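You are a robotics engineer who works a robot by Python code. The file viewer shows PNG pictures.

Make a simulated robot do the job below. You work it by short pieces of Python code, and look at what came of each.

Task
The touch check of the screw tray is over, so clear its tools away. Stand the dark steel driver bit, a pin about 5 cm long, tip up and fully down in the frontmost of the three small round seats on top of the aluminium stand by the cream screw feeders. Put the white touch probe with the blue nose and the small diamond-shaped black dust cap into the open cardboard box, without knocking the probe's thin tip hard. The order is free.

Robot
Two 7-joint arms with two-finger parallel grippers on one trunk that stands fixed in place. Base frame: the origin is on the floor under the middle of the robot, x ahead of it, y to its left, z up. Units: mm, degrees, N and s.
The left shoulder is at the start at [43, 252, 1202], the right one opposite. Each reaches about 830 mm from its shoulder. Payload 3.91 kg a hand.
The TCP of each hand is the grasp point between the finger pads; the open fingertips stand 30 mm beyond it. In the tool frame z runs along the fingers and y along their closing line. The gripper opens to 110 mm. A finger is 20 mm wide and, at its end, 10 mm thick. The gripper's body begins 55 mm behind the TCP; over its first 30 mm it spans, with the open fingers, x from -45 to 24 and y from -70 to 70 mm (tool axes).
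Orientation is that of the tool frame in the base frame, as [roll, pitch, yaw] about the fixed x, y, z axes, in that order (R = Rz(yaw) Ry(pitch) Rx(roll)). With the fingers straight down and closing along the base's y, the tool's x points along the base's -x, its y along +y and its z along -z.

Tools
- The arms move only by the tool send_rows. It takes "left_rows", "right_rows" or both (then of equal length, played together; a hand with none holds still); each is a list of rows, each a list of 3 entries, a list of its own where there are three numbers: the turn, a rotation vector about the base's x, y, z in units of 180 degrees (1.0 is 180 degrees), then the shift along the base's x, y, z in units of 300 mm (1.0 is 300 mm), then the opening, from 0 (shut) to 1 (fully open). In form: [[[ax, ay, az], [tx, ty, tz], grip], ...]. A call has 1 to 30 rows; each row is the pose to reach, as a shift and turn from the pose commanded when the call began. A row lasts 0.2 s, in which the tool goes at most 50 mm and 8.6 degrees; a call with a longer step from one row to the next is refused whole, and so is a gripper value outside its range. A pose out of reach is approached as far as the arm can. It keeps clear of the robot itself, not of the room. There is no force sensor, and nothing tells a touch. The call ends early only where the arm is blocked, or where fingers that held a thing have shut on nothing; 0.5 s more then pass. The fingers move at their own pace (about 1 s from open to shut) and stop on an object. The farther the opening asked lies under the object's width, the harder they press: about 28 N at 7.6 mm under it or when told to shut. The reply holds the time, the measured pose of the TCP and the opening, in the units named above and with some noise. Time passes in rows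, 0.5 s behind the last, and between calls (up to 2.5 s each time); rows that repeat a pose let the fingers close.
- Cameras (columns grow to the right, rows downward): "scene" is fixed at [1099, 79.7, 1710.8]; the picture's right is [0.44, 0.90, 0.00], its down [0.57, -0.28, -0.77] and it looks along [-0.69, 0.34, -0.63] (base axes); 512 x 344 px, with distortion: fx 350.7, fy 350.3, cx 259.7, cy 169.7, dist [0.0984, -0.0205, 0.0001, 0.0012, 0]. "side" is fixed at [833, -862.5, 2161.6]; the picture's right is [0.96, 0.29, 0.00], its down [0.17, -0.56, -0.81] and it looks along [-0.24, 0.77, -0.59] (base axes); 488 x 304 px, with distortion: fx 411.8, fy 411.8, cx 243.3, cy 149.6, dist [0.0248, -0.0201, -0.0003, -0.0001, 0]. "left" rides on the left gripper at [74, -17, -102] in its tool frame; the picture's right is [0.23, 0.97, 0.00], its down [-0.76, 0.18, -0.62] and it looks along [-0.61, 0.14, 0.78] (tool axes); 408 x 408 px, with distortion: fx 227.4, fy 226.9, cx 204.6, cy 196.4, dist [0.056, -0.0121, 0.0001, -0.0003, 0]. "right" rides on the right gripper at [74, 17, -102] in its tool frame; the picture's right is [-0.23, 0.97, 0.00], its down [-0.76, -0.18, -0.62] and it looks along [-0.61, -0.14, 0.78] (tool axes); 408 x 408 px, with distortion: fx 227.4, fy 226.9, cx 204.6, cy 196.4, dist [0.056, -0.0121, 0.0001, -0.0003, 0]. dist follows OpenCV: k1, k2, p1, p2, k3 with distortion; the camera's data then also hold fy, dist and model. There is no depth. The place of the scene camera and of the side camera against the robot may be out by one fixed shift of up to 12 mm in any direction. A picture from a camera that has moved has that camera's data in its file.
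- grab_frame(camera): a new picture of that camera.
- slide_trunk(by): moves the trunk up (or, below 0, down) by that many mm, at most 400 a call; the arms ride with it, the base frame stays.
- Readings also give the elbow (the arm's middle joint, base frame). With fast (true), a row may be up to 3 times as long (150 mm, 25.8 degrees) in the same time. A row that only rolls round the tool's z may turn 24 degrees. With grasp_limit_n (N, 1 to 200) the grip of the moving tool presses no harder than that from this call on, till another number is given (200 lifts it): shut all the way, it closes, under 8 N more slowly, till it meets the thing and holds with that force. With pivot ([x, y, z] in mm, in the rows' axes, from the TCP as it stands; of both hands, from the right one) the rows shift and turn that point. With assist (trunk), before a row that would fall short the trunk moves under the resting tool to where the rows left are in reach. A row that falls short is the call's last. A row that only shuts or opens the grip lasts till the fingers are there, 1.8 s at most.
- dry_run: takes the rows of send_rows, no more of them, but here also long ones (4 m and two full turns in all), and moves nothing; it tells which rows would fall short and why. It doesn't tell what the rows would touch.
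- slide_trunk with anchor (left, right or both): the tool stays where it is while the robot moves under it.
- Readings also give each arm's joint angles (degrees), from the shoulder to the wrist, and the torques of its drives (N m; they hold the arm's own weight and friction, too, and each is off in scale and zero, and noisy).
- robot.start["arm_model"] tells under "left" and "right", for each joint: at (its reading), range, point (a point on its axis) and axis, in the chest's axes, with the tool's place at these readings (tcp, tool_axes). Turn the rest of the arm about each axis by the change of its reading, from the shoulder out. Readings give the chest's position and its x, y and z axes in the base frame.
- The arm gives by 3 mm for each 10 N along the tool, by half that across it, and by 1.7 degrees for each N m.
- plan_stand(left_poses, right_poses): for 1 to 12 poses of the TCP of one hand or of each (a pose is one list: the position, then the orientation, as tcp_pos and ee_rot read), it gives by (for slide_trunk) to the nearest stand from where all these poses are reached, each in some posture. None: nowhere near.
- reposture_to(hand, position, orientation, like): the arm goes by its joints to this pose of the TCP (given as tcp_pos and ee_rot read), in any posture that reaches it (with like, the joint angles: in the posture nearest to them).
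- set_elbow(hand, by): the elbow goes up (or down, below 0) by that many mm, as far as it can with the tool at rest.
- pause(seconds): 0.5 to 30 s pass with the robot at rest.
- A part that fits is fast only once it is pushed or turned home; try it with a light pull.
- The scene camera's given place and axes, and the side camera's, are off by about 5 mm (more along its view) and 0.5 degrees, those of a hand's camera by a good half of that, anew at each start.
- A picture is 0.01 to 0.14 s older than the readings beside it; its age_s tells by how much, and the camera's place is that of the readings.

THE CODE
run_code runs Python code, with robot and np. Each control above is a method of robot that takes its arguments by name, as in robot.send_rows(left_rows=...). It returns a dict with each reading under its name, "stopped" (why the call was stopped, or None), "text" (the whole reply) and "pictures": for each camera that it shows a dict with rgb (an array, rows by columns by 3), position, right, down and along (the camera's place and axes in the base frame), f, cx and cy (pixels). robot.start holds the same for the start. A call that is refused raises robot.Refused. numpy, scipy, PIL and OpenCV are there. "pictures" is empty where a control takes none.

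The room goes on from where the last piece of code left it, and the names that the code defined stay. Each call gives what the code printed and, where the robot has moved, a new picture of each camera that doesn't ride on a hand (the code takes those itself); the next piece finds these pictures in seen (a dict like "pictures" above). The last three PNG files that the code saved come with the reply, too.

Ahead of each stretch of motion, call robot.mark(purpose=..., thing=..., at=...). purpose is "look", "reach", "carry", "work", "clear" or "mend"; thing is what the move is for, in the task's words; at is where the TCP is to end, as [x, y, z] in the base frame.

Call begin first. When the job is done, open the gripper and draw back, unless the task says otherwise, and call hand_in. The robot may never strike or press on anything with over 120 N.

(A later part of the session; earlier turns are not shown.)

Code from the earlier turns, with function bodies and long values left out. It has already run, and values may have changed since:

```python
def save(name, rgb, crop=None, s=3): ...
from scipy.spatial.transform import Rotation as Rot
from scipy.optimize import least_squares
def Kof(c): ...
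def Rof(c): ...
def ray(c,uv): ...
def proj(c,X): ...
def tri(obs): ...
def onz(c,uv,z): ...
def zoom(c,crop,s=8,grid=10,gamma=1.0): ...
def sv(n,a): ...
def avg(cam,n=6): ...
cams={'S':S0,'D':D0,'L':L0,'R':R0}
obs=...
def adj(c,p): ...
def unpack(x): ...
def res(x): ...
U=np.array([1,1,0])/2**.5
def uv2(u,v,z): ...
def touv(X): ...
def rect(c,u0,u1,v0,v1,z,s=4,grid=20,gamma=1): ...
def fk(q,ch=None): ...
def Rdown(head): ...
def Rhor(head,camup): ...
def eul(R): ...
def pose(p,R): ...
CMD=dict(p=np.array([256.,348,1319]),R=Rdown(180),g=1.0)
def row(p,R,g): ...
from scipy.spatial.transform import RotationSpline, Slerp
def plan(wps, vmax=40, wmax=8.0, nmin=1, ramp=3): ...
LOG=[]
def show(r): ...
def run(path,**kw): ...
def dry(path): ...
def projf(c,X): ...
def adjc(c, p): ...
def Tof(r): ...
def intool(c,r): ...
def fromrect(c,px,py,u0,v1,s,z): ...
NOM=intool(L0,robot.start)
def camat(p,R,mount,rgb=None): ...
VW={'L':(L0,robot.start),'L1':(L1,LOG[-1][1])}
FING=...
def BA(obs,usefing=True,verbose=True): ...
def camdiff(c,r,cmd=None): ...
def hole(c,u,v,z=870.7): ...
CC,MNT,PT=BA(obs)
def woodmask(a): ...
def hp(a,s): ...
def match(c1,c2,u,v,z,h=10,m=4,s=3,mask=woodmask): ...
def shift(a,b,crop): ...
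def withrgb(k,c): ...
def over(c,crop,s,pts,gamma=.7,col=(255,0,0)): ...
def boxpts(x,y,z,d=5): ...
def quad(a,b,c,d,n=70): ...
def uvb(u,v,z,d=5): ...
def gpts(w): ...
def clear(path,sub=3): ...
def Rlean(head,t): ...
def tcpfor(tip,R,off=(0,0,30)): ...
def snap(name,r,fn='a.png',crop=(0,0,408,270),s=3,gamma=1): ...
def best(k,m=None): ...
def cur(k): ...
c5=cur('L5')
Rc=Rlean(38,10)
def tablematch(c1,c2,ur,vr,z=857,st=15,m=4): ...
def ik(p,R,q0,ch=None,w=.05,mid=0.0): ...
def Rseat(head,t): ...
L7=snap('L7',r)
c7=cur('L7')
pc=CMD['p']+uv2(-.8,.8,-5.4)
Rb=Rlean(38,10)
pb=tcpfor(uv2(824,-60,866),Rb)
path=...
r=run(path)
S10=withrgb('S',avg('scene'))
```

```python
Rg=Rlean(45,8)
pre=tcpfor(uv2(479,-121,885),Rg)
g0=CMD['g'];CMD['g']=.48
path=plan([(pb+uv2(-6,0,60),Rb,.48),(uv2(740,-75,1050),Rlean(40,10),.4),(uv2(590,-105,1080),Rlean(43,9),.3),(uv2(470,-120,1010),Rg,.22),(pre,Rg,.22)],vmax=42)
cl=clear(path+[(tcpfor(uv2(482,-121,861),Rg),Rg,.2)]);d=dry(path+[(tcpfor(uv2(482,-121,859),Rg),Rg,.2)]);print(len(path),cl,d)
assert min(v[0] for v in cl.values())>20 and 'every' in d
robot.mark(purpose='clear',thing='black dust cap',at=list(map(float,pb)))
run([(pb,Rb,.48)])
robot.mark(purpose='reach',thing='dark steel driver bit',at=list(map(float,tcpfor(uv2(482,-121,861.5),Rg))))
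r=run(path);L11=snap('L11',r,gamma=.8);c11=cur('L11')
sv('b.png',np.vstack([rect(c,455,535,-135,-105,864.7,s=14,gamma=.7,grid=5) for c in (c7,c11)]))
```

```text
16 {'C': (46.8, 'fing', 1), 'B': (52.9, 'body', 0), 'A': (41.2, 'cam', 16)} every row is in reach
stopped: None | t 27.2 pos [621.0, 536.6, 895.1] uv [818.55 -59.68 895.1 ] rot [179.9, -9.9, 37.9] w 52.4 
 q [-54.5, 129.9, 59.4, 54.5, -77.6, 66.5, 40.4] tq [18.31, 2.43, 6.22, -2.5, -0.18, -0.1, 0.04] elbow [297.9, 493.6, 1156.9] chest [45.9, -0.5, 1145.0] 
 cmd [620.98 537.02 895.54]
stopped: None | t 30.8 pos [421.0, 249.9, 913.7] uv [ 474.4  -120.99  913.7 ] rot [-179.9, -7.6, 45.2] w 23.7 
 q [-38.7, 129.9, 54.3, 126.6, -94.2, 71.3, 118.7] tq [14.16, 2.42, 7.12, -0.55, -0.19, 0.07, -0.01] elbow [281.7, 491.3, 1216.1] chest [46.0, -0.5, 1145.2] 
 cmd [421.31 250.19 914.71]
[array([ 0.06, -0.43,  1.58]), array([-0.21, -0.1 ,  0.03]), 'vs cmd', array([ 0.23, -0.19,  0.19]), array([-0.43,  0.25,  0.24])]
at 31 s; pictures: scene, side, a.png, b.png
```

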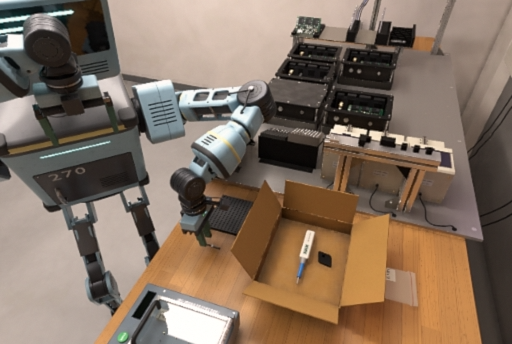

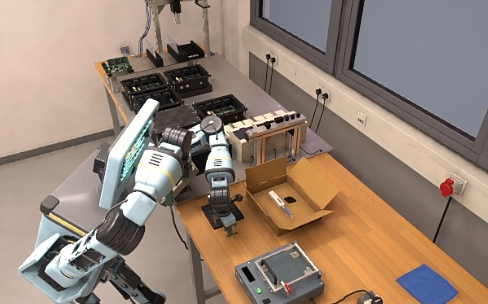

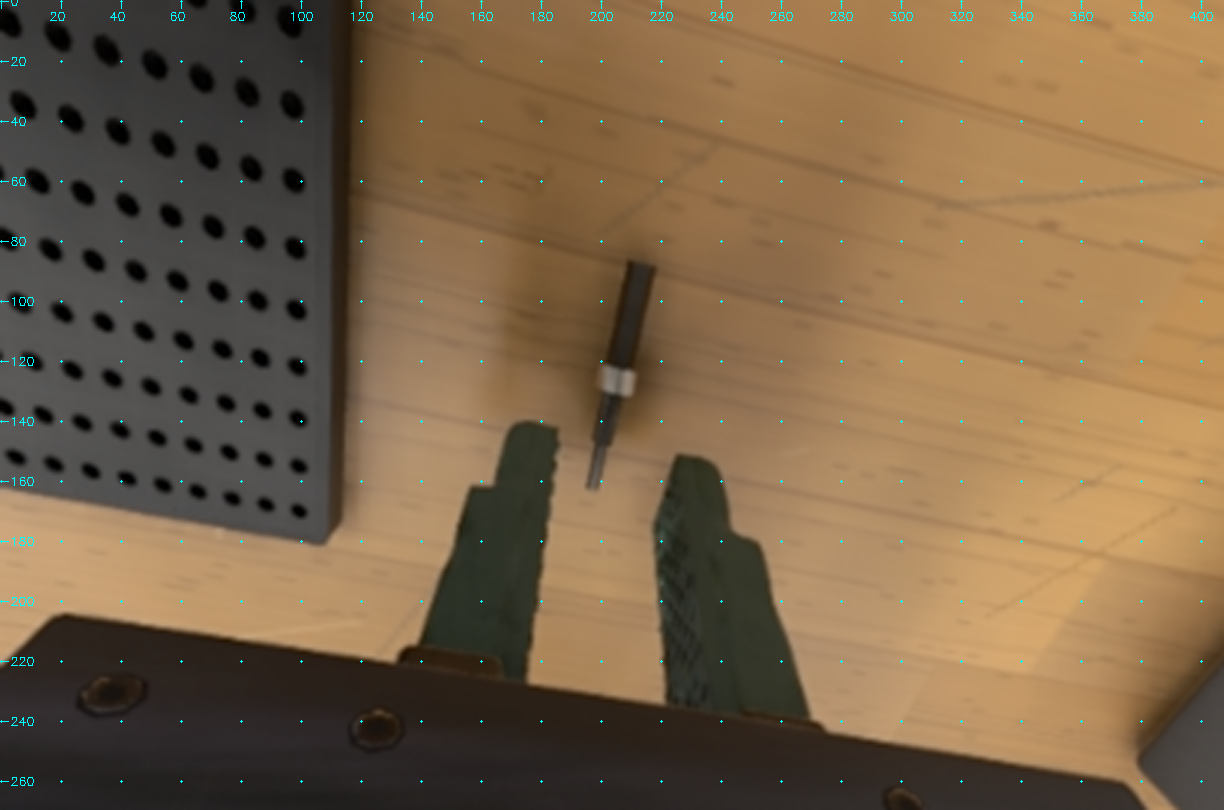

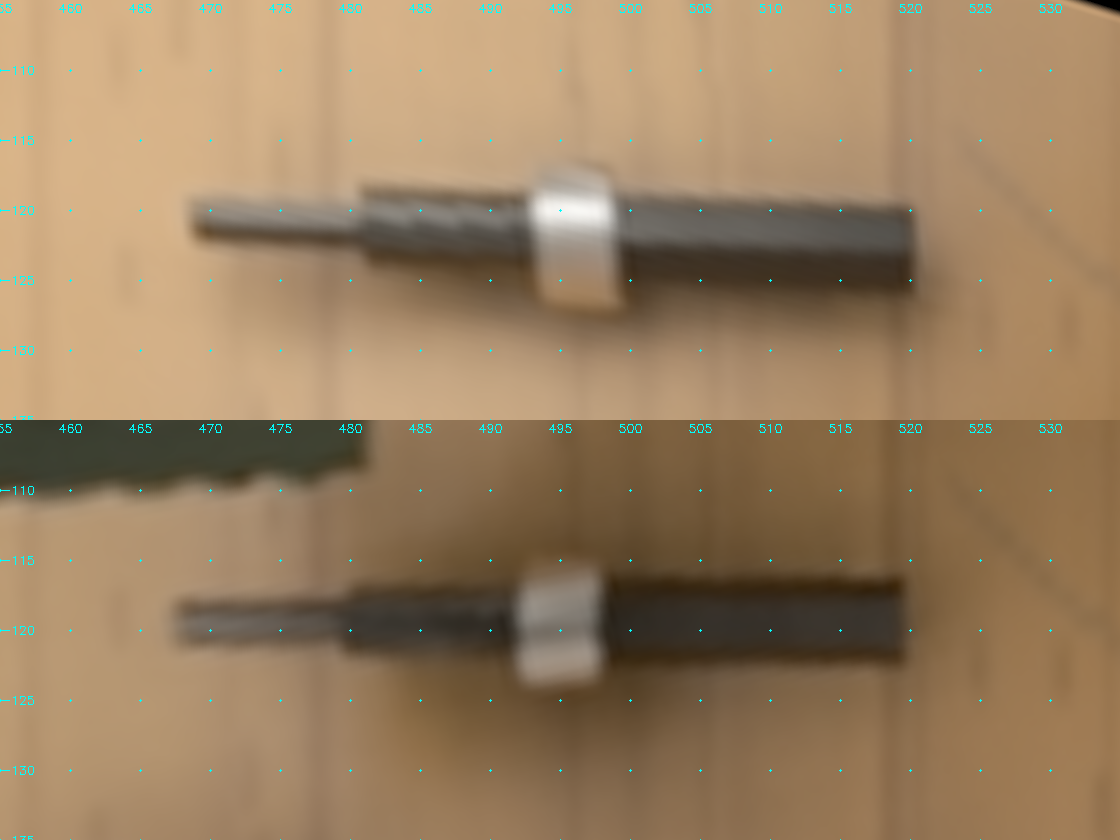

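```python
import time
robot.start['cmd']=dict(p=np.array([256.,348,1319]),R=Rdown(180))
for k,i in dict(L1=0,L2=1,L3=2,L4=3).items(): VW[k][1]['cmd']=LOG[i][0]
def best(k):
    c,r=VW[k];p,R=Tof(r);cm=r['cmd']
    Rc_=Rot.from_matrix(Rof(c).T@Rof(NOM));Rm=Rot.concatenate([R,cm['R'],Rc_]).mean()
    off=np.array([-.3,0,-.7]) if k not in ('L','L1','L2','L3','L4','L5') else 0
    if k=='L9': return p,Rm
    return .5*p+.5*(cm['p']+off),Rm
CV={k:cur(k) for k in VW}
TO={}
tv=['L5','L7','L8','L9','L11']
t0=time.time()
for u in range(410,620,14):
    for v in range(-296,-70,14):
        for ref in ['L7','L5','L8']:
            o={}
            for k in tv:
                if k==ref: continue
                q=match(CV[ref],CV[k],u,v,856,h=7,m=3)
                if q and q['ncc']>.75 and q['curv']>.012: o[ref]=q['a'];o[k]=q['b']
            if o: TO['t%d_%d'%(u,v)]=o;break
for u in range(380,660,12):
    for v in range(-60,140,14):
        q=match(CV['L1'],CV['L2'],u,v,856,h=7,m=3)
        if q and q['ncc']>.75 and q['curv']>.012: TO['t%d_%d'%(u,v)]=dict(L1=q['a'],L2=q['b'])
for i in range(12):
    for j in [0,4,8,10,12,14,16,18]:
        u=449+i*11.65;v=84-j*7.48;o={}
        for k in ['L1','L2','L5','L11']:
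            a=hole(CV[k],u,v,868)
            if a and 7<a[0][0]<400 and abs(a[1]-u)<2.5 and abs(a[2]-v)<2.5: o[k]=a[0]
        if len(o)>1: TO['g%d_%d'%(i,j)]=o
print(time.time()-t0,{k:(sum(k in o for n,o in TO.items() if n[0]=='t'),sum(k in o for n,o in TO.items() if n[0]=='g')) for k in VW})
sv('a.png',zoom(L11,(160,80,245,185),s=10,gamma=.6))
```

```text
4.076315641403198 {'L': (0, 0), 'L1': (14, 48), 'L2': (14, 48), 'L3': (0, 0), 'L4': (0, 0), 'L5': (11, 4), 'L6': (0, 0), 'L7': (18, 0), 'L8': (9, 0), 'L9': (8, 0), 'L10': (0, 0), 'L11': (15, 21)}
at 31 s; pictures: a.png
```

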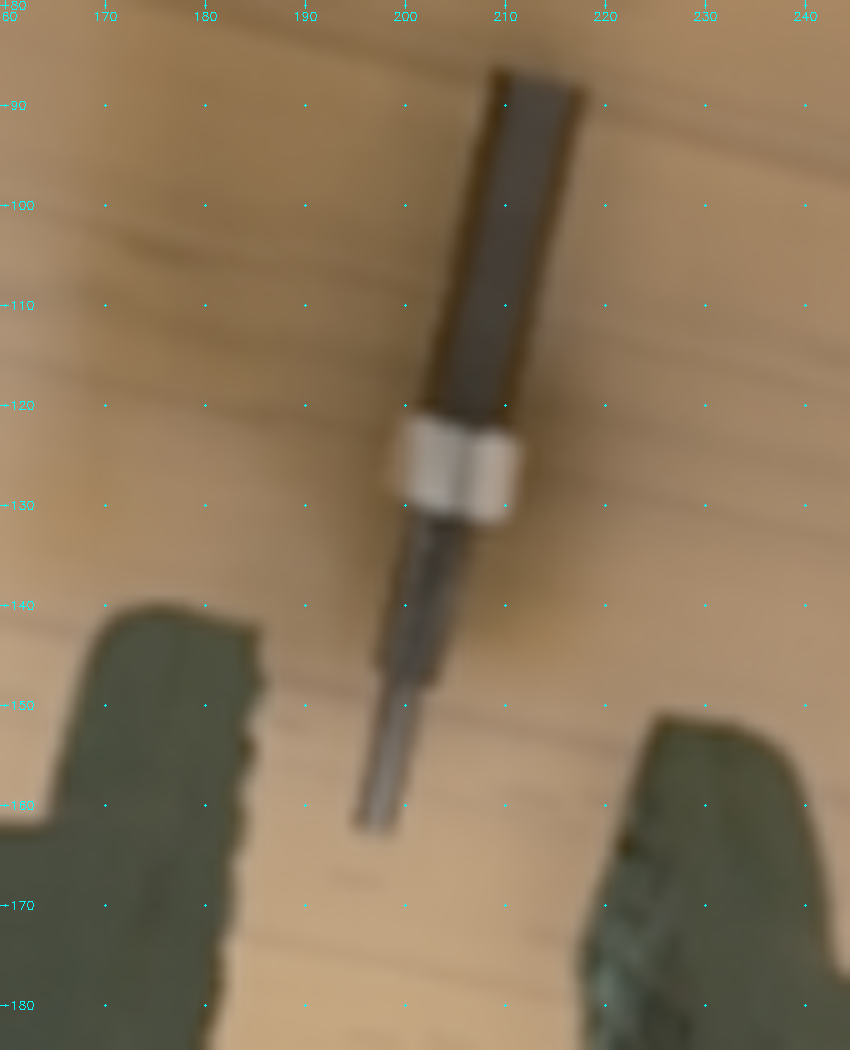

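```python
for k in [k for k in obs if k[0]=='g']: del obs[k]
obs.update(TO)
for h,g in dict(h0='g0_18',h1='g1_0',h2='g0_4',h3='g11_0',h4='g11_14',h5='g2_18',h6='g3_0',h7='g8_14').items():
    if g in obs and h in obs: obs[g]['L']=obs[h]['L'];del obs[h]
obs['bit_end'].update(L5=(106.3,135.3),L7=(37.6,68.2),L11=(213.4,87.3))
obs['bit_mid'].update(L5=(108.3,165.3),L7=(45.7,108.8),L11=(205.1,126.5))
obs['bit_tip'].update(L7=(52.7,147.6),L11=(197,162.3))
obs['bit_step']=dict(L7=(49.6,130.9),L11=(200.2,147.2))
obs['screw']=dict(S=(164,290.3),D=(249,262.5),R=(245.7,159.7),L5=(365,237.2),L7=(346.7,204.7),L8=(377,221.3),L9=(383.3,222))
obs['floorc']=dict(S=(349.7,234.2),D=(286,181.3),L=(275.5,200.2),L3=(73.5,196.5))
FING+=[([10,-12,30],(185.8,142)),([10,12,30],(225,150.6)),([-10,12,30],(217,174.5))]
from scipy.sparse import lil_matrix
def BA2(obs,verbose=True,extra=None):
    names=list(obs);vs=[k for k in VW if any(k in o for o in obs.values())]
    B={k:best(k) for k in vs}
    X0=np.array([tri([(CC[c] if c in 'SDR' else camat(*B[c],MNT),uv) for c,uv in obs[k].items()])[0] for k in names])
    it=[i for i,k in enumerate(names) if k[0]=='t' and k[1].isdigit()];ig=[i for i,k in enumerate(names) if k[0]=='g']
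    for i in it: c,uv=list(obs[names[i]].items())[0];X0[i]=onz(camat(*B[c],MNT),uv,856)
    n1=27+6*len(vs);n0=n1+5
    idx={c:[i for i,k in enumerate(names) if c in obs[k]] for c in list('SDR')+vs}
    UV={c:np.array([obs[names[i]][c] for i in idx[c]]) for c in idx}
    FP=np.array([f[0] for f in FING],float);FU=np.array([f[1] for f in FING])
    def unpack(x):
        cc={}
        for i,k in enumerate('SDR'):
            p=x[6*i:6*i+6].copy()
            if k in 'SD': p[:3]+=x[24:27]
            cc[k]=adj(cams[k],p)
        m=adj(NOM,x[18:24])
        for i,k in enumerate(vs):
            p,R=B[k];e=x[27+6*i:33+6*i];p=p+e[:3];R=Rot.from_rotvec(np.radians(e[3:]))*R
            cc[k]=camat(p,R,m,VW[k][0]['rgb']);cc[k]['tcp']=(p,R)
        return cc,m
    cache={}
    def fres(x,m): return projf(m,FP+np.sign(FP)*x[n1+2:n1+5])-FU
    def res(x):
        key=x[:n1].tobytes()
        if cache.get('k')!=key: cache['k']=key;cache['v']=unpack(x)
        cc,m=cache['v'];X=x[n0:].reshape(-1,3);r=[]
        for c in idx:
            if idx[c]: r.append(((projf(cc[c],X[idx[c]])-UV[c])/(0.35 if c in ('S','D','R','L') else .25)).ravel())
        for i,s in enumerate([1,1,.55,.55]): r+=[x[6*i:6*i+3]/(4*s),x[6*i+3:6*i+6]/(.4*s)]
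        r.append(x[24:27]/5);r.append((x[27:n1].reshape(-1,6)/[.5,.5,.5,.15,.15,.15]).ravel())
        r+=[(X[it,2]-856-x[n1])/.1,(X[ig,2]-868-x[n1+1])/.1,x[n1+2:n1+5]/[1,1,1.5],(fres(x,m)/.5).ravel()]
        if extra: r.append(extra(dict(zip(names,X))))
        return np.concatenate(r)
    sol=least_squares(res,np.r_[np.zeros(n0),X0.ravel()],loss='soft_l1',f_scale=2,max_nfev=25)
    cc,m=unpack(sol.x);X=sol.x[n0:].reshape(-1,3)
    if verbose:
        print('cost',sol.cost,len(sol.fun),len(sol.x));print(sol.x[:24].reshape(4,6),sol.x[24:27])
        for k,e in zip(vs,sol.x[27:n1].reshape(-1,6)): print(k,e,np.sqrt(np.mean((projf(cc[k],X[idx[k]])-UV[k])**2)).round(2))
        print('planes',856+sol.x[n1],868+sol.x[n1+1],'fing',sol.x[n1+2:n0]);print(fres(sol.x,m).T)
    return cc,m,dict(zip(names,X))
t0=time.time();CC,MNT,PT=BA2(obs);print(time.time()-t0)
for k in ['bit_tip','bit_step','bit_mid','bit_end','cap','caphole','seat1','floorc']: print(k,touv(PT[k]))
for k in ['L8','L9','L11']:
    p,R=CC[k]['tcp'];print(k,touv(p),'low corner',touv(p+R.apply([-10,0,30])),'front',touv(p+R.apply([10,0,30])),R.as_euler('xyz',degrees=True))
```

```text
cost 114.05332891086712 859 464
[[-1.49  3.9  -0.52  0.39 -0.43 -0.3 ]
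 [ 0.12 -1.41  0.54  0.07  0.29 -0.24]
 [-0.39 -0.18 -0.57 -0.1   0.24 -0.15]
 [-0.72  1.52  0.81 -0.06 -0.29  0.09]] [-1.42  2.57  0.01]
L [-0.02 -0.15  0.02  0.16  0.03 -0.03] 0.5
L1 [-0.58  0.05 -0.01 -0.05  0.07  0.07] 0.09
L2 [ 0.03  0.56  0.25  0.04  0.04 -0.13] 0.07
L3 [ 0.17  0.1   0.06  0.03 -0.02 -0.04] 0.03
L5 [ 0.44 -0.16  0.77 -0.02  0.05 -0.02] 0.12
L7 [-0.17 -0.24  0.31  0.03  0.03 -0.  ] 0.1
L8 [ 0.58 -0.53 -0.44 -0.03 -0.05  0.06] 0.04
L9 [ 0.13  0.28 -0.52  0.03  0.03 -0.01] 0.05
L11 [ 0.25  0.51 -0.45  0.02  0.05  0.02] 0.08
planes 856.0838788478652 867.6897675224591 fing [-0.43  0.56  1.21]
[[-0.13 -0.06  0.09 -0.23  0.27 -0.27 -0.37  0.41 -0.12  0.13]
 [ 0.19 -0.32  0.   -0.42 -0.57  0.39  0.42  0.18 -0.17  0.34]]
5.078976392745972
bit_tip [ 468.39 -119.22  862.96]
bit_step [ 480.41 -119.19  862.25]
bit_mid [ 495.45 -119.39  861.54]
bit_end [ 520.13 -119.23  859.  ]
cap [ 526.74 -198.22  858.58]
caphole [ 521.71 -192.13  864.38]
seat1 [ 973.01  222.24 1107.21]
floorc [877.9   54.69 863.95]
L8 [ 462.18 -239.78  892.23] low corner [ 457.67 -239.27  860.93] front [ 477.21 -241.64  864.47] [179.93 -10.19  38.07]
L9 [ 461.39 -238.4   890.78] low corner [ 456.83 -237.82  859.49] front [ 476.37 -240.24  862.99] [-179.97  -10.07   37.94]
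L11 [ 475.05 -120.71  913.41] low corner [ 469.15 -120.7   882.34] front [ 488.97 -120.64  885.01] [-179.96   -7.69   45.16]
at 31 s; pictures: none, as the robot has not moved
```

```python
p0=CMD['p'].copy();d=uv2(1.8,1.4,0)
r=run([(p0+d*.6+[0,0,-7],Rg,.22),(p0+d+[0,0,-16],Rg,.22),(p0+d+[0,0,-21.5],Rg,.22),(p0+d+[0,0,-24],Rg,.22)])
L12=snap('L12',r,gamma=.8);c12=cur('L12')
def addtable(k,ref,ur,vr):
    c=cur(k);n=0
    for nm,X in PT.items():
        u,v,z=touv(X)
        if nm[0]=='g':
            a=hole(c,u,v,z)
            if a and 7<a[0][0]<400 and abs(a[1]-u)<2.5 and abs(a[2]-v)<2.5: obs[nm][k]=a[0];n+=1
        elif nm[0]=='t' and nm[1].isdigit() and ref in obs[nm]:
            u,v,z=touv(onz(CC[ref],obs[nm][ref],z));q=match(CC[ref],c,u,v,z,h=7,m=3)
            if q and q['ncc']>.75: obs[nm][k]=q['b'];n+=1
    return n
print(addtable('L12','L11',0,0));CC,MNT,PT=BA2(obs)
for k in ['bit_tip','bit_step','bit_mid','bit_end']: print(k,touv(PT[k]))
for k in ['L9','L11','L12']:
    p,R=CC[k]['tcp'];print(k,touv(p),'low corner',touv(p+R.apply([-10,0,30])),'front',touv(p+R.apply([10,0,30])),R.as_euler('xyz',degrees=True))
sv('b.png',zoom(L12,(160,80,245,185),s=10,gamma=.6))
```

```text
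stopped: None | t 31.9 pos [422.0, 251.8, 891.6] uv [ 476.45 -120.35  891.6 ] rot [180.0, -7.6, 45.2] w 23.7 
 q [-41.2, 130.4, 52.5, 126.0, -97.5, 69.0, 119.7] tq [13.29, 3.13, 6.48, -0.59, -0.2, -0.03, 0.04] elbow [286.6, 493.3, 1205.7] chest [45.8, -0.5, 1145.2] 
 cmd [421.59 252.45 890.71]
[array([-0.92,  0.05, -1.59]), array([-0.04,  0.02, -0.04]), 'vs cmd', array([-0.15,  0.05, -1.11]), array([-0.32,  0.3 ,  0.16])]
23
cost 151.1848537108429 911 470
[[-1.23  1.77 -0.92  0.53 -0.37 -0.38]
 [ 0.01 -0.22  0.09  0.09  0.31 -0.25]
 [-0.1  -0.05 -0.21 -0.12  0.27 -0.2 ]
 [-0.6   1.54  0.99 -0.05 -0.3   0.09]] [-1.23  1.55 -0.84]
L [ 0.08 -0.17 -0.01  0.16 -0.02 -0.07] 0.53
L1 [-0.36 -0.11  0.05 -0.01 -0.    0.1 ] 0.09
L2 [ 0.36  0.49  0.36  0.08 -0.   -0.11] 0.07
L3 [ 0.18  0.11  0.06  0.04 -0.02 -0.04] 0.04
L5 [ 0.51 -0.22  0.62 -0.05  0.04 -0.04] 0.12
L7 [-0.11 -0.25  0.25  0.01  0.02 -0.02] 0.12
L8 [ 0.63 -0.53 -0.49 -0.03 -0.06  0.05] 0.04
L9 [ 0.17  0.27 -0.57  0.03  0.02 -0.02] 0.05
L11 [ 0.46  0.36 -0.56  0.01  0.02  0.  ] 0.08
L12 [-0.22  0.55 -0.45  0.01 -0.02  0.03] 0.05
planes 856.0795099472294 867.7009376245874 fing [-0.41  0.6   1.53]
[[-0.07 -0.01  0.08 -0.25  0.29 -0.26 -0.37  0.38 -0.07  0.17]
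 [ 0.22 -0.27  0.03 -0.38 -0.54  0.43  0.45  0.2  -0.14  0.39]]
bit_tip [ 468.64 -119.41  862.92]
bit_step [ 480.68 -119.41  862.31]
bit_mid [ 495.71 -119.64  861.75]
bit_end [ 520.33 -119.47  859.09]
L9 [ 461.42 -238.44  890.73] low corner [ 456.86 -237.86  859.44] front [ 476.4  -240.28  862.94] [-179.97  -10.08   37.94]
L11 [ 475.09 -120.96  913.29] low corner [ 469.2  -120.96  882.22] front [ 489.02 -120.91  884.9 ] [-179.98   -7.7    45.15]
L12 [ 476.67 -119.32  890.35] low corner [ 470.8  -119.34  859.28] front [ 490.62 -119.29  861.97] [179.99  -7.74  45.15]
at 32 s; pictures: scene, side, a.png, b.png
```

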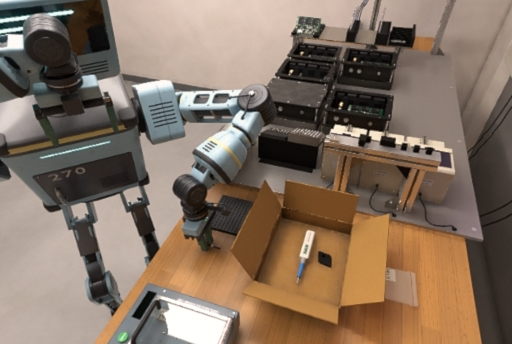

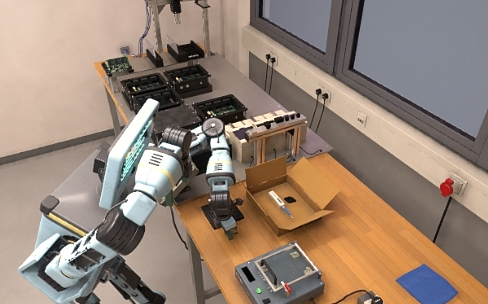

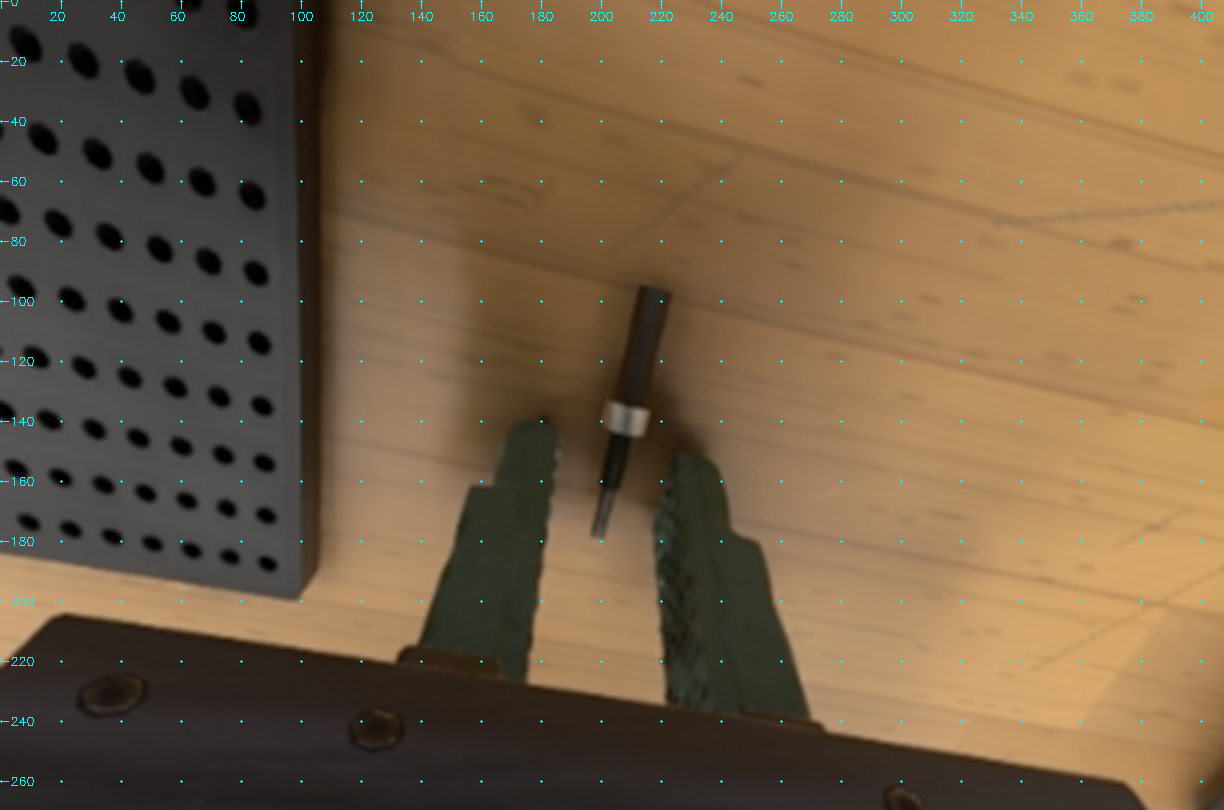

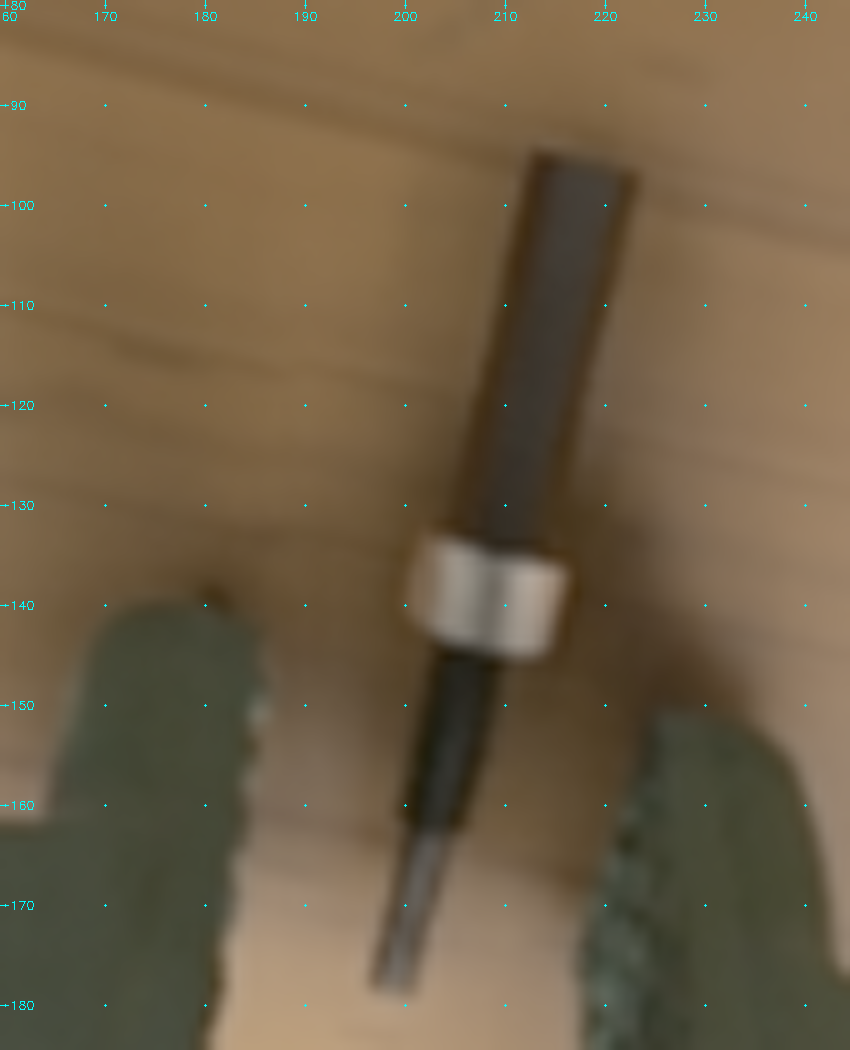

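```python
r=run([(CMD['p'],Rg,0)],grasp_limit_n=200)
L13=snap('L13',r,gamma=.8)
sv('b.png',np.hstack([zoom(L12,(175,85,240,185),s=10,gamma=.6),zoom(L13,(175,85,240,185),s=10,gamma=.6)]))
```

```text
stopped: None | t 32.7 pos [421.7, 251.8, 891.6] uv [ 476.24 -120.14  891.6 ] rot [180.0, -7.7, 44.6] w 3.8 
 q [-41.1, 130.4, 52.4, 126.0, -97.5, 68.9, 119.2] tq [13.14, 2.47, 6.57, -0.52, -0.24, -0.12, 0.05] elbow [286.6, 493.3, 1205.7] chest [45.7, -0.6, 1145.2] 
 cmd [421.59 252.45 890.71]
[array([-1.65, -1.4 , -0.9 ]), array([-0.09,  0.06,  0.02]), 'vs cmd', array([-0.75, -1.85, -0.31]), array([-0.3 ,  0.27, -0.38])]
at 33 s; pictures: scene, side, a.png, b.png
```

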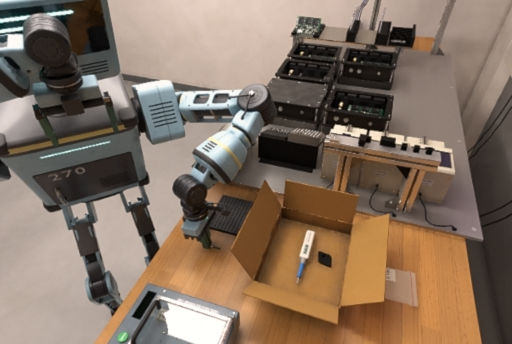

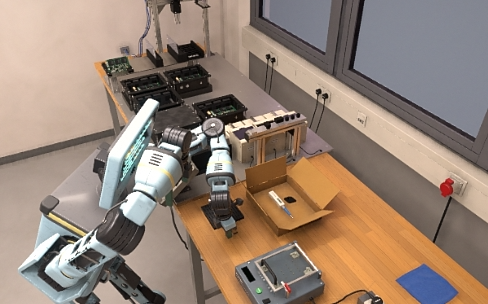

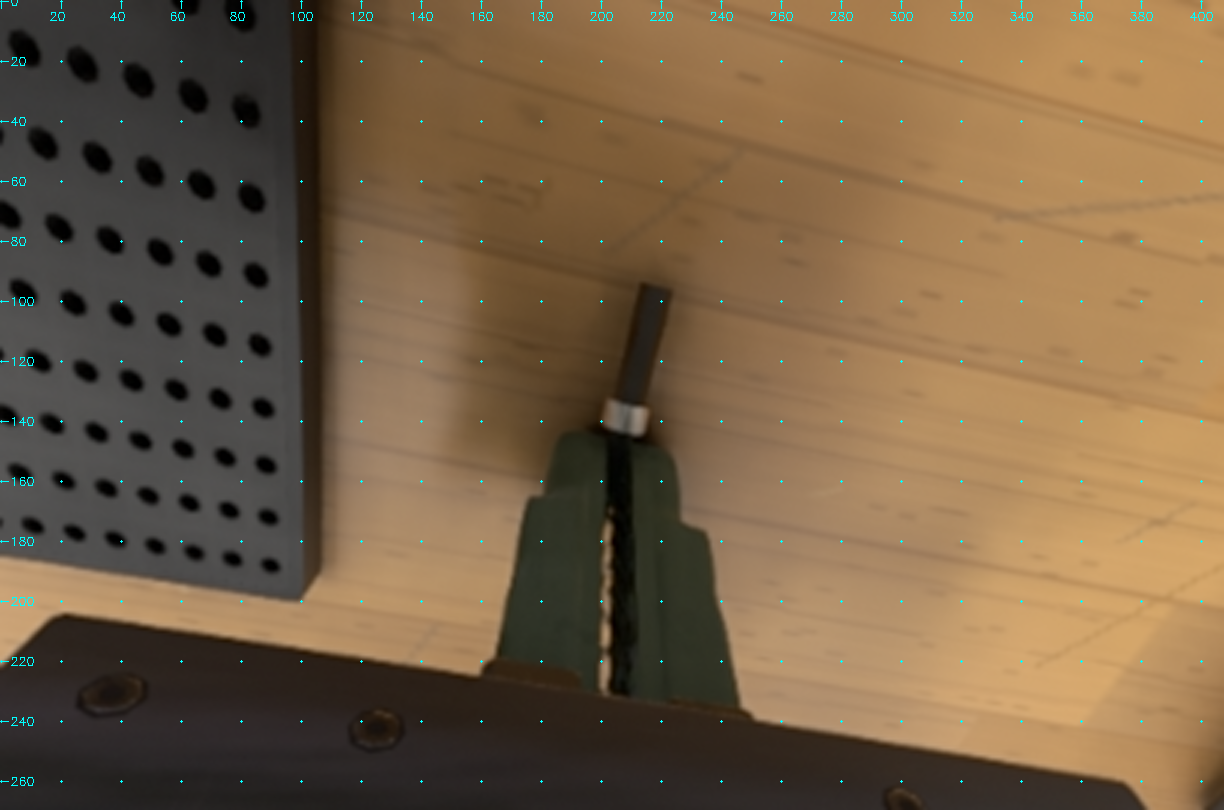

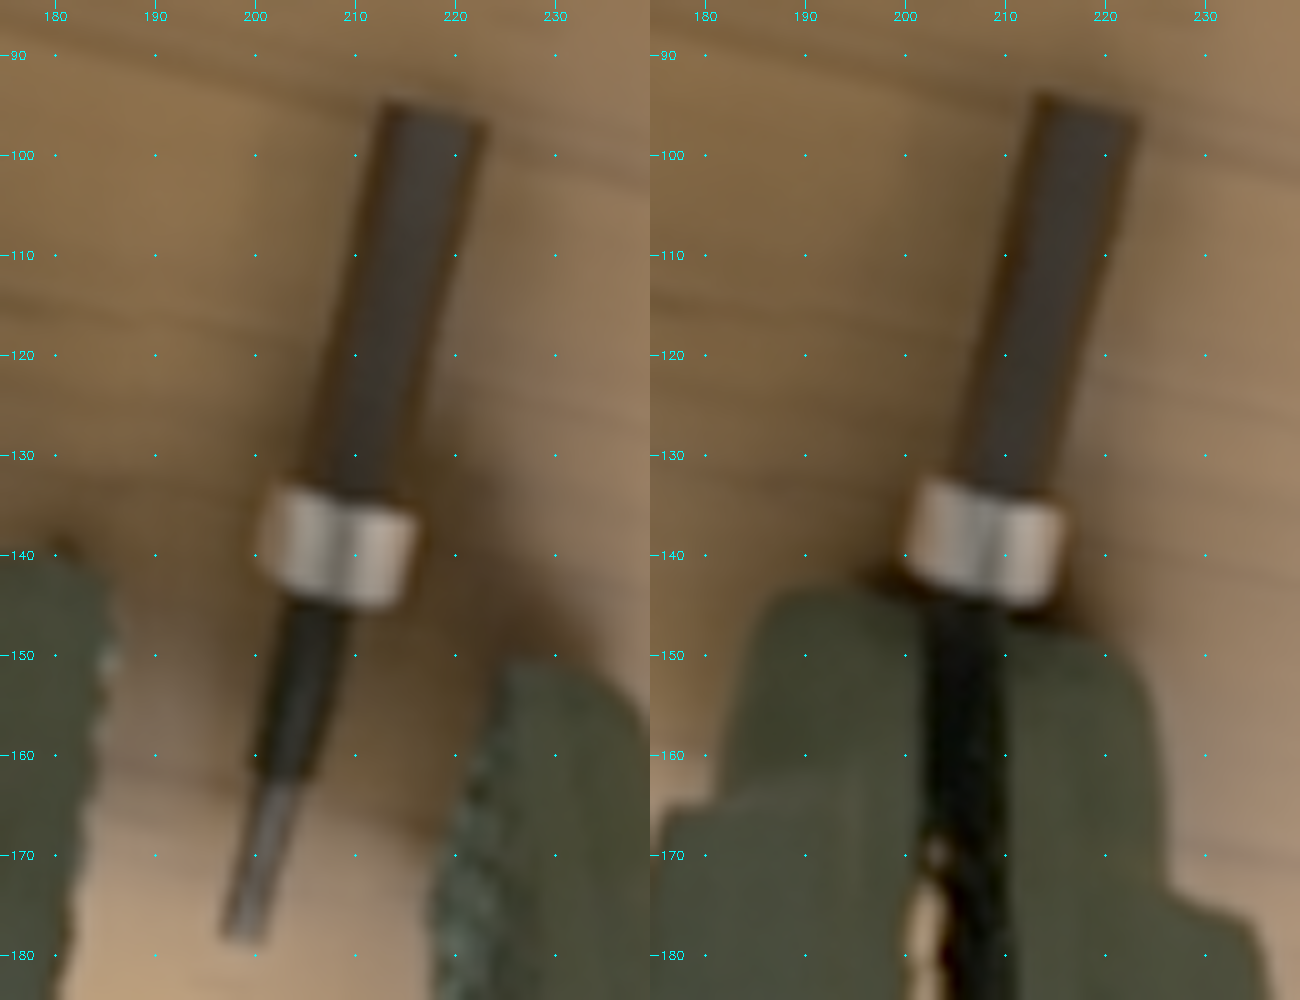

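```python
obs['bit_end']['L12']=(217.9,95.6);obs['bit_mid']['L12']=(208.1,139.3);obs['bit_step']['L12']=(202.8,162.2);obs['bit_tip']['L12']=(198.8,178.3)
CC,MNT,PT=BA2(obs,False)
p,R=CC['L12']['tcp'];BT={k:R.inv().apply(PT[k]-p) for k in ['bit_tip','bit_step','bit_mid','bit_end']};print(BT)
ax=BT['bit_end']-BT['bit_tip'];print(np.linalg.norm(ax),np.degrees(np.arctan2(ax[2],ax[0])))
END=BT['bit_end']+[.4,0.15,0];TAU=12.1
seattop=PT['seat1']*[1,1,0]+[0,0,1115]
HEAD=88;H=np.array([np.cos(np.radians(HEAD)),np.sin(np.radians(HEAD)),0])
def at_end(e,R): return tcpfor(e,R,END)
Ra=Rseat(75,48);pa=at_end(seattop+uv2(-45,-25,80),Ra)
Rb2=Rseat(82,30);pb2=at_end(seattop+uv2(-18,-12,38),Rb2)
Rf=Rseat(HEAD,TAU);pf=at_end(seattop+[0,0,8],Rf);pe=at_end(seattop-[0,0,18],Rf)
for p,R in [(pa,Ra),(pb2,Rb2),(pf,Rf),(pe,Rf)]:
    c=camat(p,R,MNT);print(touv(p),touv(c['position']),projf(c,[seattop,seattop+65*U,seattop-110*U]).round().tolist())
p0=CMD['p'].copy()
path=plan([(p0+uv2(-3,0,50),Rg,0),(uv2(480,-112,1020),Rlean(35,8),0),(uv2(600,-50,1130),Rlean(335,0),0),(uv2(770,70,1215),Rseat(100,72),0),(pa,Ra,0)],vmax=42,wmax=8.4)
print(len(path),dry(path),clear(path))
print(dry(path[::2]+[(pa,Ra,0),(pb2,Rb2,0),(pf,Rf,0),(pe,Rf,0)]))
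sv_=dict(CMD);CMD.update(p=pa,R=Ra);print(clear([(pb2,Rb2,0),(pf,Rf,0),(pe,Rf,0.1)]));CMD.update(sv_)
qq=np.array(r['left_joint angles'])
for x in path[::3]+[(pa,Ra,0),(pb2,Rb2,0),(pf,Rf,0),(pe,Rf,0)]:
    qq,e,pts=ik(x[0],x[1],qq,None,.05,.05);print(touv(x[0]).round(),qq.round(),round(e,1),touv(pts[3]).round(),pts[5].round())
```

```text
{'bit_tip': array([-11.53,   0.08,  26.11]), 'bit_step': array([ 0.26,  0.16, 28.11]), 'bit_mid': array([14.99,  0.28, 31.07]), 'bit_end': array([39.09,  0.2 , 36.98])}
51.77603350432721 12.116121306656948
[ 932.33  199.02 1248.91] [ 834.35  124.61 1274.74] [[217.0, 43.0], [176.0, 78.0], [382.0, -96.0]]
[ 945.57  202.35 1205.69] [ 855.78  115.34 1192.55] [[223.0, 40.0], [165.0, 59.0], [504.0, -55.0]]
[ 953.01  202.75 1169.37] [ 880.16  113.69 1118.73] [[222.0, 79.0], [154.0, 63.0], [521.0, 141.0]]
[ 953.01  202.75 1143.37] [ 880.16  113.69 1092.73] [[211.0, 127.0], [150.0, 103.0], [454.0, 220.0]]
25 left hand would fall short: row 24, 25 (row 24: the arm is stretched; short by 5.0 mm and 1.0 degrees; the last pose is in reach with the trunk moved by 50.0 mm; with assist the robot looks for a place from which the rows are in reach) {'A': (44.8, 'cam', 0)}
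left hand would fall short: row 13, 14 (row 13: the arm is stretched; short by 19.0 mm and 3.0 degrees; another posture of the arm reaches the last pose; with assist the robot looks for a place from which the rows are in reach)
{'blocks': (7.8, 'fing', 2), 'stand': (28.3, 'fing', 2), 'B': (57.1, 'cam', 2)}
[ 475. -120.  904.] [-39. 130.  53. 127. -96.  70. 119.] 0.0 [ 548.  146. 1214.] [ 402.  233. 1092.]
[ 479. -114. 1012.] [-28. 126.  61. 127. -81.  81. 104.] 0.0 [ 533.  184. 1250.] [ 397.  242. 1200.]
[ 511.  -95. 1072.] [-23. 120.  66. 120. -73.  89.  69.] 0.0 [ 526.  218. 1248.] [ 412.  287. 1261.]
[ 567.  -68. 1109.] [-23. 117.  68. 108. -70.  98.  31.] 0.0 [ 523.  236. 1241.] [ 443.  351. 1299.]
[ 626.  -33. 1147.] [-21. 118.  68.  94. -72. 108.  -5.] 0.0 [ 521.  233. 1248.] [ 473.  410. 1337.]
[ 696.   15. 1186.] [-17. 121.  63.  77. -81. 115. -46.] 0.0 [ 517.  221. 1267.] [ 495.  469. 1373.]
[ 776.   75. 1217.] [-15. 126.  56.  58. -92. 111. -89.] 0.0 [ 514.  204. 1284.] [ 505.  540. 1397.]
[ 870.  148. 1239.] [ -18.  128.   51.   39. -102.   93. -121.] 0.0 [ 518.  186. 1284.] [ 496.  616. 1398.]
[ 932.  199. 1249.] [ -28.  135.   54.   11. -100.   75. -146.] 3.8 [ 531.  135. 1266.] [ 480.  672. 1386.]
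[ 932.  199. 1249.] [ -28.  135.   54.   11. -100.   75. -146.] 3.8 [ 531.  134. 1266.] [ 480.  672. 1386.]
[ 946.  202. 1206.] [ -23.  122.   45.   45. -124.   71. -112.] 0.0 [ 529.  208. 1247.] [ 503.  649. 1301.]
[ 953.  203. 1169.] [ -29.  122.   38.   52. -142.   72.  -88.] 0.0 [ 537.  205. 1224.] [ 524.  632. 1209.]
[ 953.  203. 1143.] [ -31.  121.   38.   53. -143.   72.  -85.] 0.0 [ 539.  206. 1215.] [ 524.  632. 1183.]
at 33 s; pictures: scene, side
```

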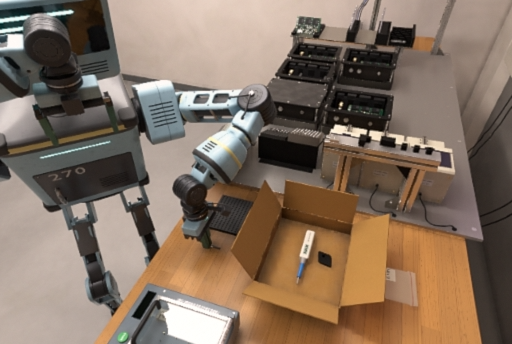

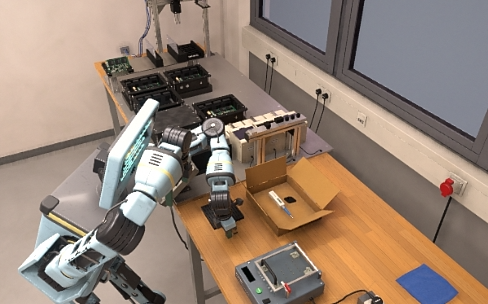

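```python
Ra=Rseat(76,43);pa=at_end(seattop+uv2(-55,-30,68),Ra)
Rm=Rlean(335,0)
R3=Slerp([0,1],Rot.concatenate([Rm,Ra]))(.55)
path=plan([(p0+uv2(-3,0,50),Rg,0),(uv2(480,-112,1020),Rlean(35,8),0),(uv2(590,-50,1115),Rm,0),(uv2(765,70,1200),R3,0),(pa,Ra,0)],vmax=42,wmax=8.4)
c=camat(pa,Ra,MNT);print(projf(c,[seattop,seattop+65*U]).round().tolist())
d=dry(path+[(pb2,Rb2,0),(pf,Rf,0),(pe,Rf,0)]);cl=clear(path);print(len(path),d,cl)
qq=np.array(r['left_joint angles'])
for x in path[::3]+[(pa,Ra,0),(pb2,Rb2,0),(pf,Rf,0),(pe,Rf,0)]:
    qq,e,pts=ik(x[0],x[1],qq,None,.05,.05);print(touv(x[0]).round(),qq.round(),round(e,1),touv(pts[3]).round(),pts[5].round())
assert 'every' in d and min(v[0] for v in cl.values())>25
robot.mark(purpose='carry',thing='dark steel driver bit',at=list(map(float,pe)))
r=run(path);L14=snap('L14',r,gamma=.7)
sv('b.png',np.hstack([zoom(L13,(175,85,240,185),s=10,gamma=.6),zoom(L14,(175,85,240,185),s=10,gamma=.6)]))
sv('c.png',zoom(L14,(150,10,270,100),s=10,gamma=.5))
```

```text
[[213.0, 55.0], [173.0, 82.0]]
24 every row is in reach {'A': (44.7, 'cam', 0)}
[ 475. -120.  904.] [-39. 130.  53. 127. -96.  70. 119.] 0.0 [ 548.  146. 1214.] [ 402.  233. 1092.]
[ 478. -114. 1011.] [-28. 126.  61. 127. -81.  81. 104.] 0.0 [ 533.  184. 1250.] [ 397.  242. 1199.]
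[ 506.  -95. 1064.] [-24. 120.  65. 121. -74.  88.  70.] 0.0 [ 527.  217. 1247.] [ 410.  284. 1253.]
[ 556.  -69. 1095.] [-23. 116.  68. 111. -71.  96.  34.] 0.0 [ 524.  238. 1237.] [ 436.  343. 1285.]
[ 618.  -32. 1132.] [-21. 117.  67.  98. -73. 107.  -1.] 0.0 [ 521.  236. 1245.] [ 467.  397. 1322.]
[ 706.   27. 1177.] [-16. 121.  60.  82. -87. 114. -41.] 0.0 [ 515.  226. 1267.] [ 492.  457. 1357.]
[ 796.   94. 1210.] [ -13.  123.   52.   67. -102.  106.  -80.] 0.0 [ 512.  223. 1278.] [ 498.  529. 1371.]
[ 888.  166. 1232.] [ -14.  123.   47.   50. -111.   86. -115.] 0.0 [ 515.  217. 1274.] [ 487.  616. 1370.]
[ 918.  192. 1237.] [ -17.  124.   48.   41. -110.   78. -127.] 0.0 [ 520.  208. 1269.] [ 480.  650. 1367.]
[ 946.  202. 1206.] [ -22.  123.   43.   45. -122.   70. -111.] 0.0 [ 528.  207. 1250.] [ 503.  649. 1301.]
[ 953.  203. 1169.] [ -28.  122.   36.   52. -141.   71.  -88.] 0.0 [ 536.  203. 1228.] [ 524.  632. 1209.]
[ 953.  203. 1143.] [ -30.  122.   36.   53. -142.   71.  -84.] 0.0 [ 539.  204. 1219.] [ 524.  632. 1183.]
stopped: None | t 38.0 pos [513.3, 784.4, 1236.9] uv [ 917.61  191.7  1236.9 ] rot [179.9, 47.2, -103.7] w 3.8 
 q [-11.5, 127.2, 30.3, 42.2, -98.4, 72.9, -125.1] tq [14.15, 12.91, 4.53, -3.25, -0.69, -0.47, 0.07] elbow [217.0, 509.5, 1287.2] chest [45.8, -0.3, 1145.7] 
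 cmd [ 513.77  784.83 1237.1 ]
[array([-2.16, -0.39, -0.09]), array([ 0.18, -0.12, -0.21]), 'vs cmd', array([-1.81, -0.96, -0.75]), array([ 0.39, -0.1 ,  0.17])]
at 38 s; pictures: scene, side, a.png, b.png, c.png
```

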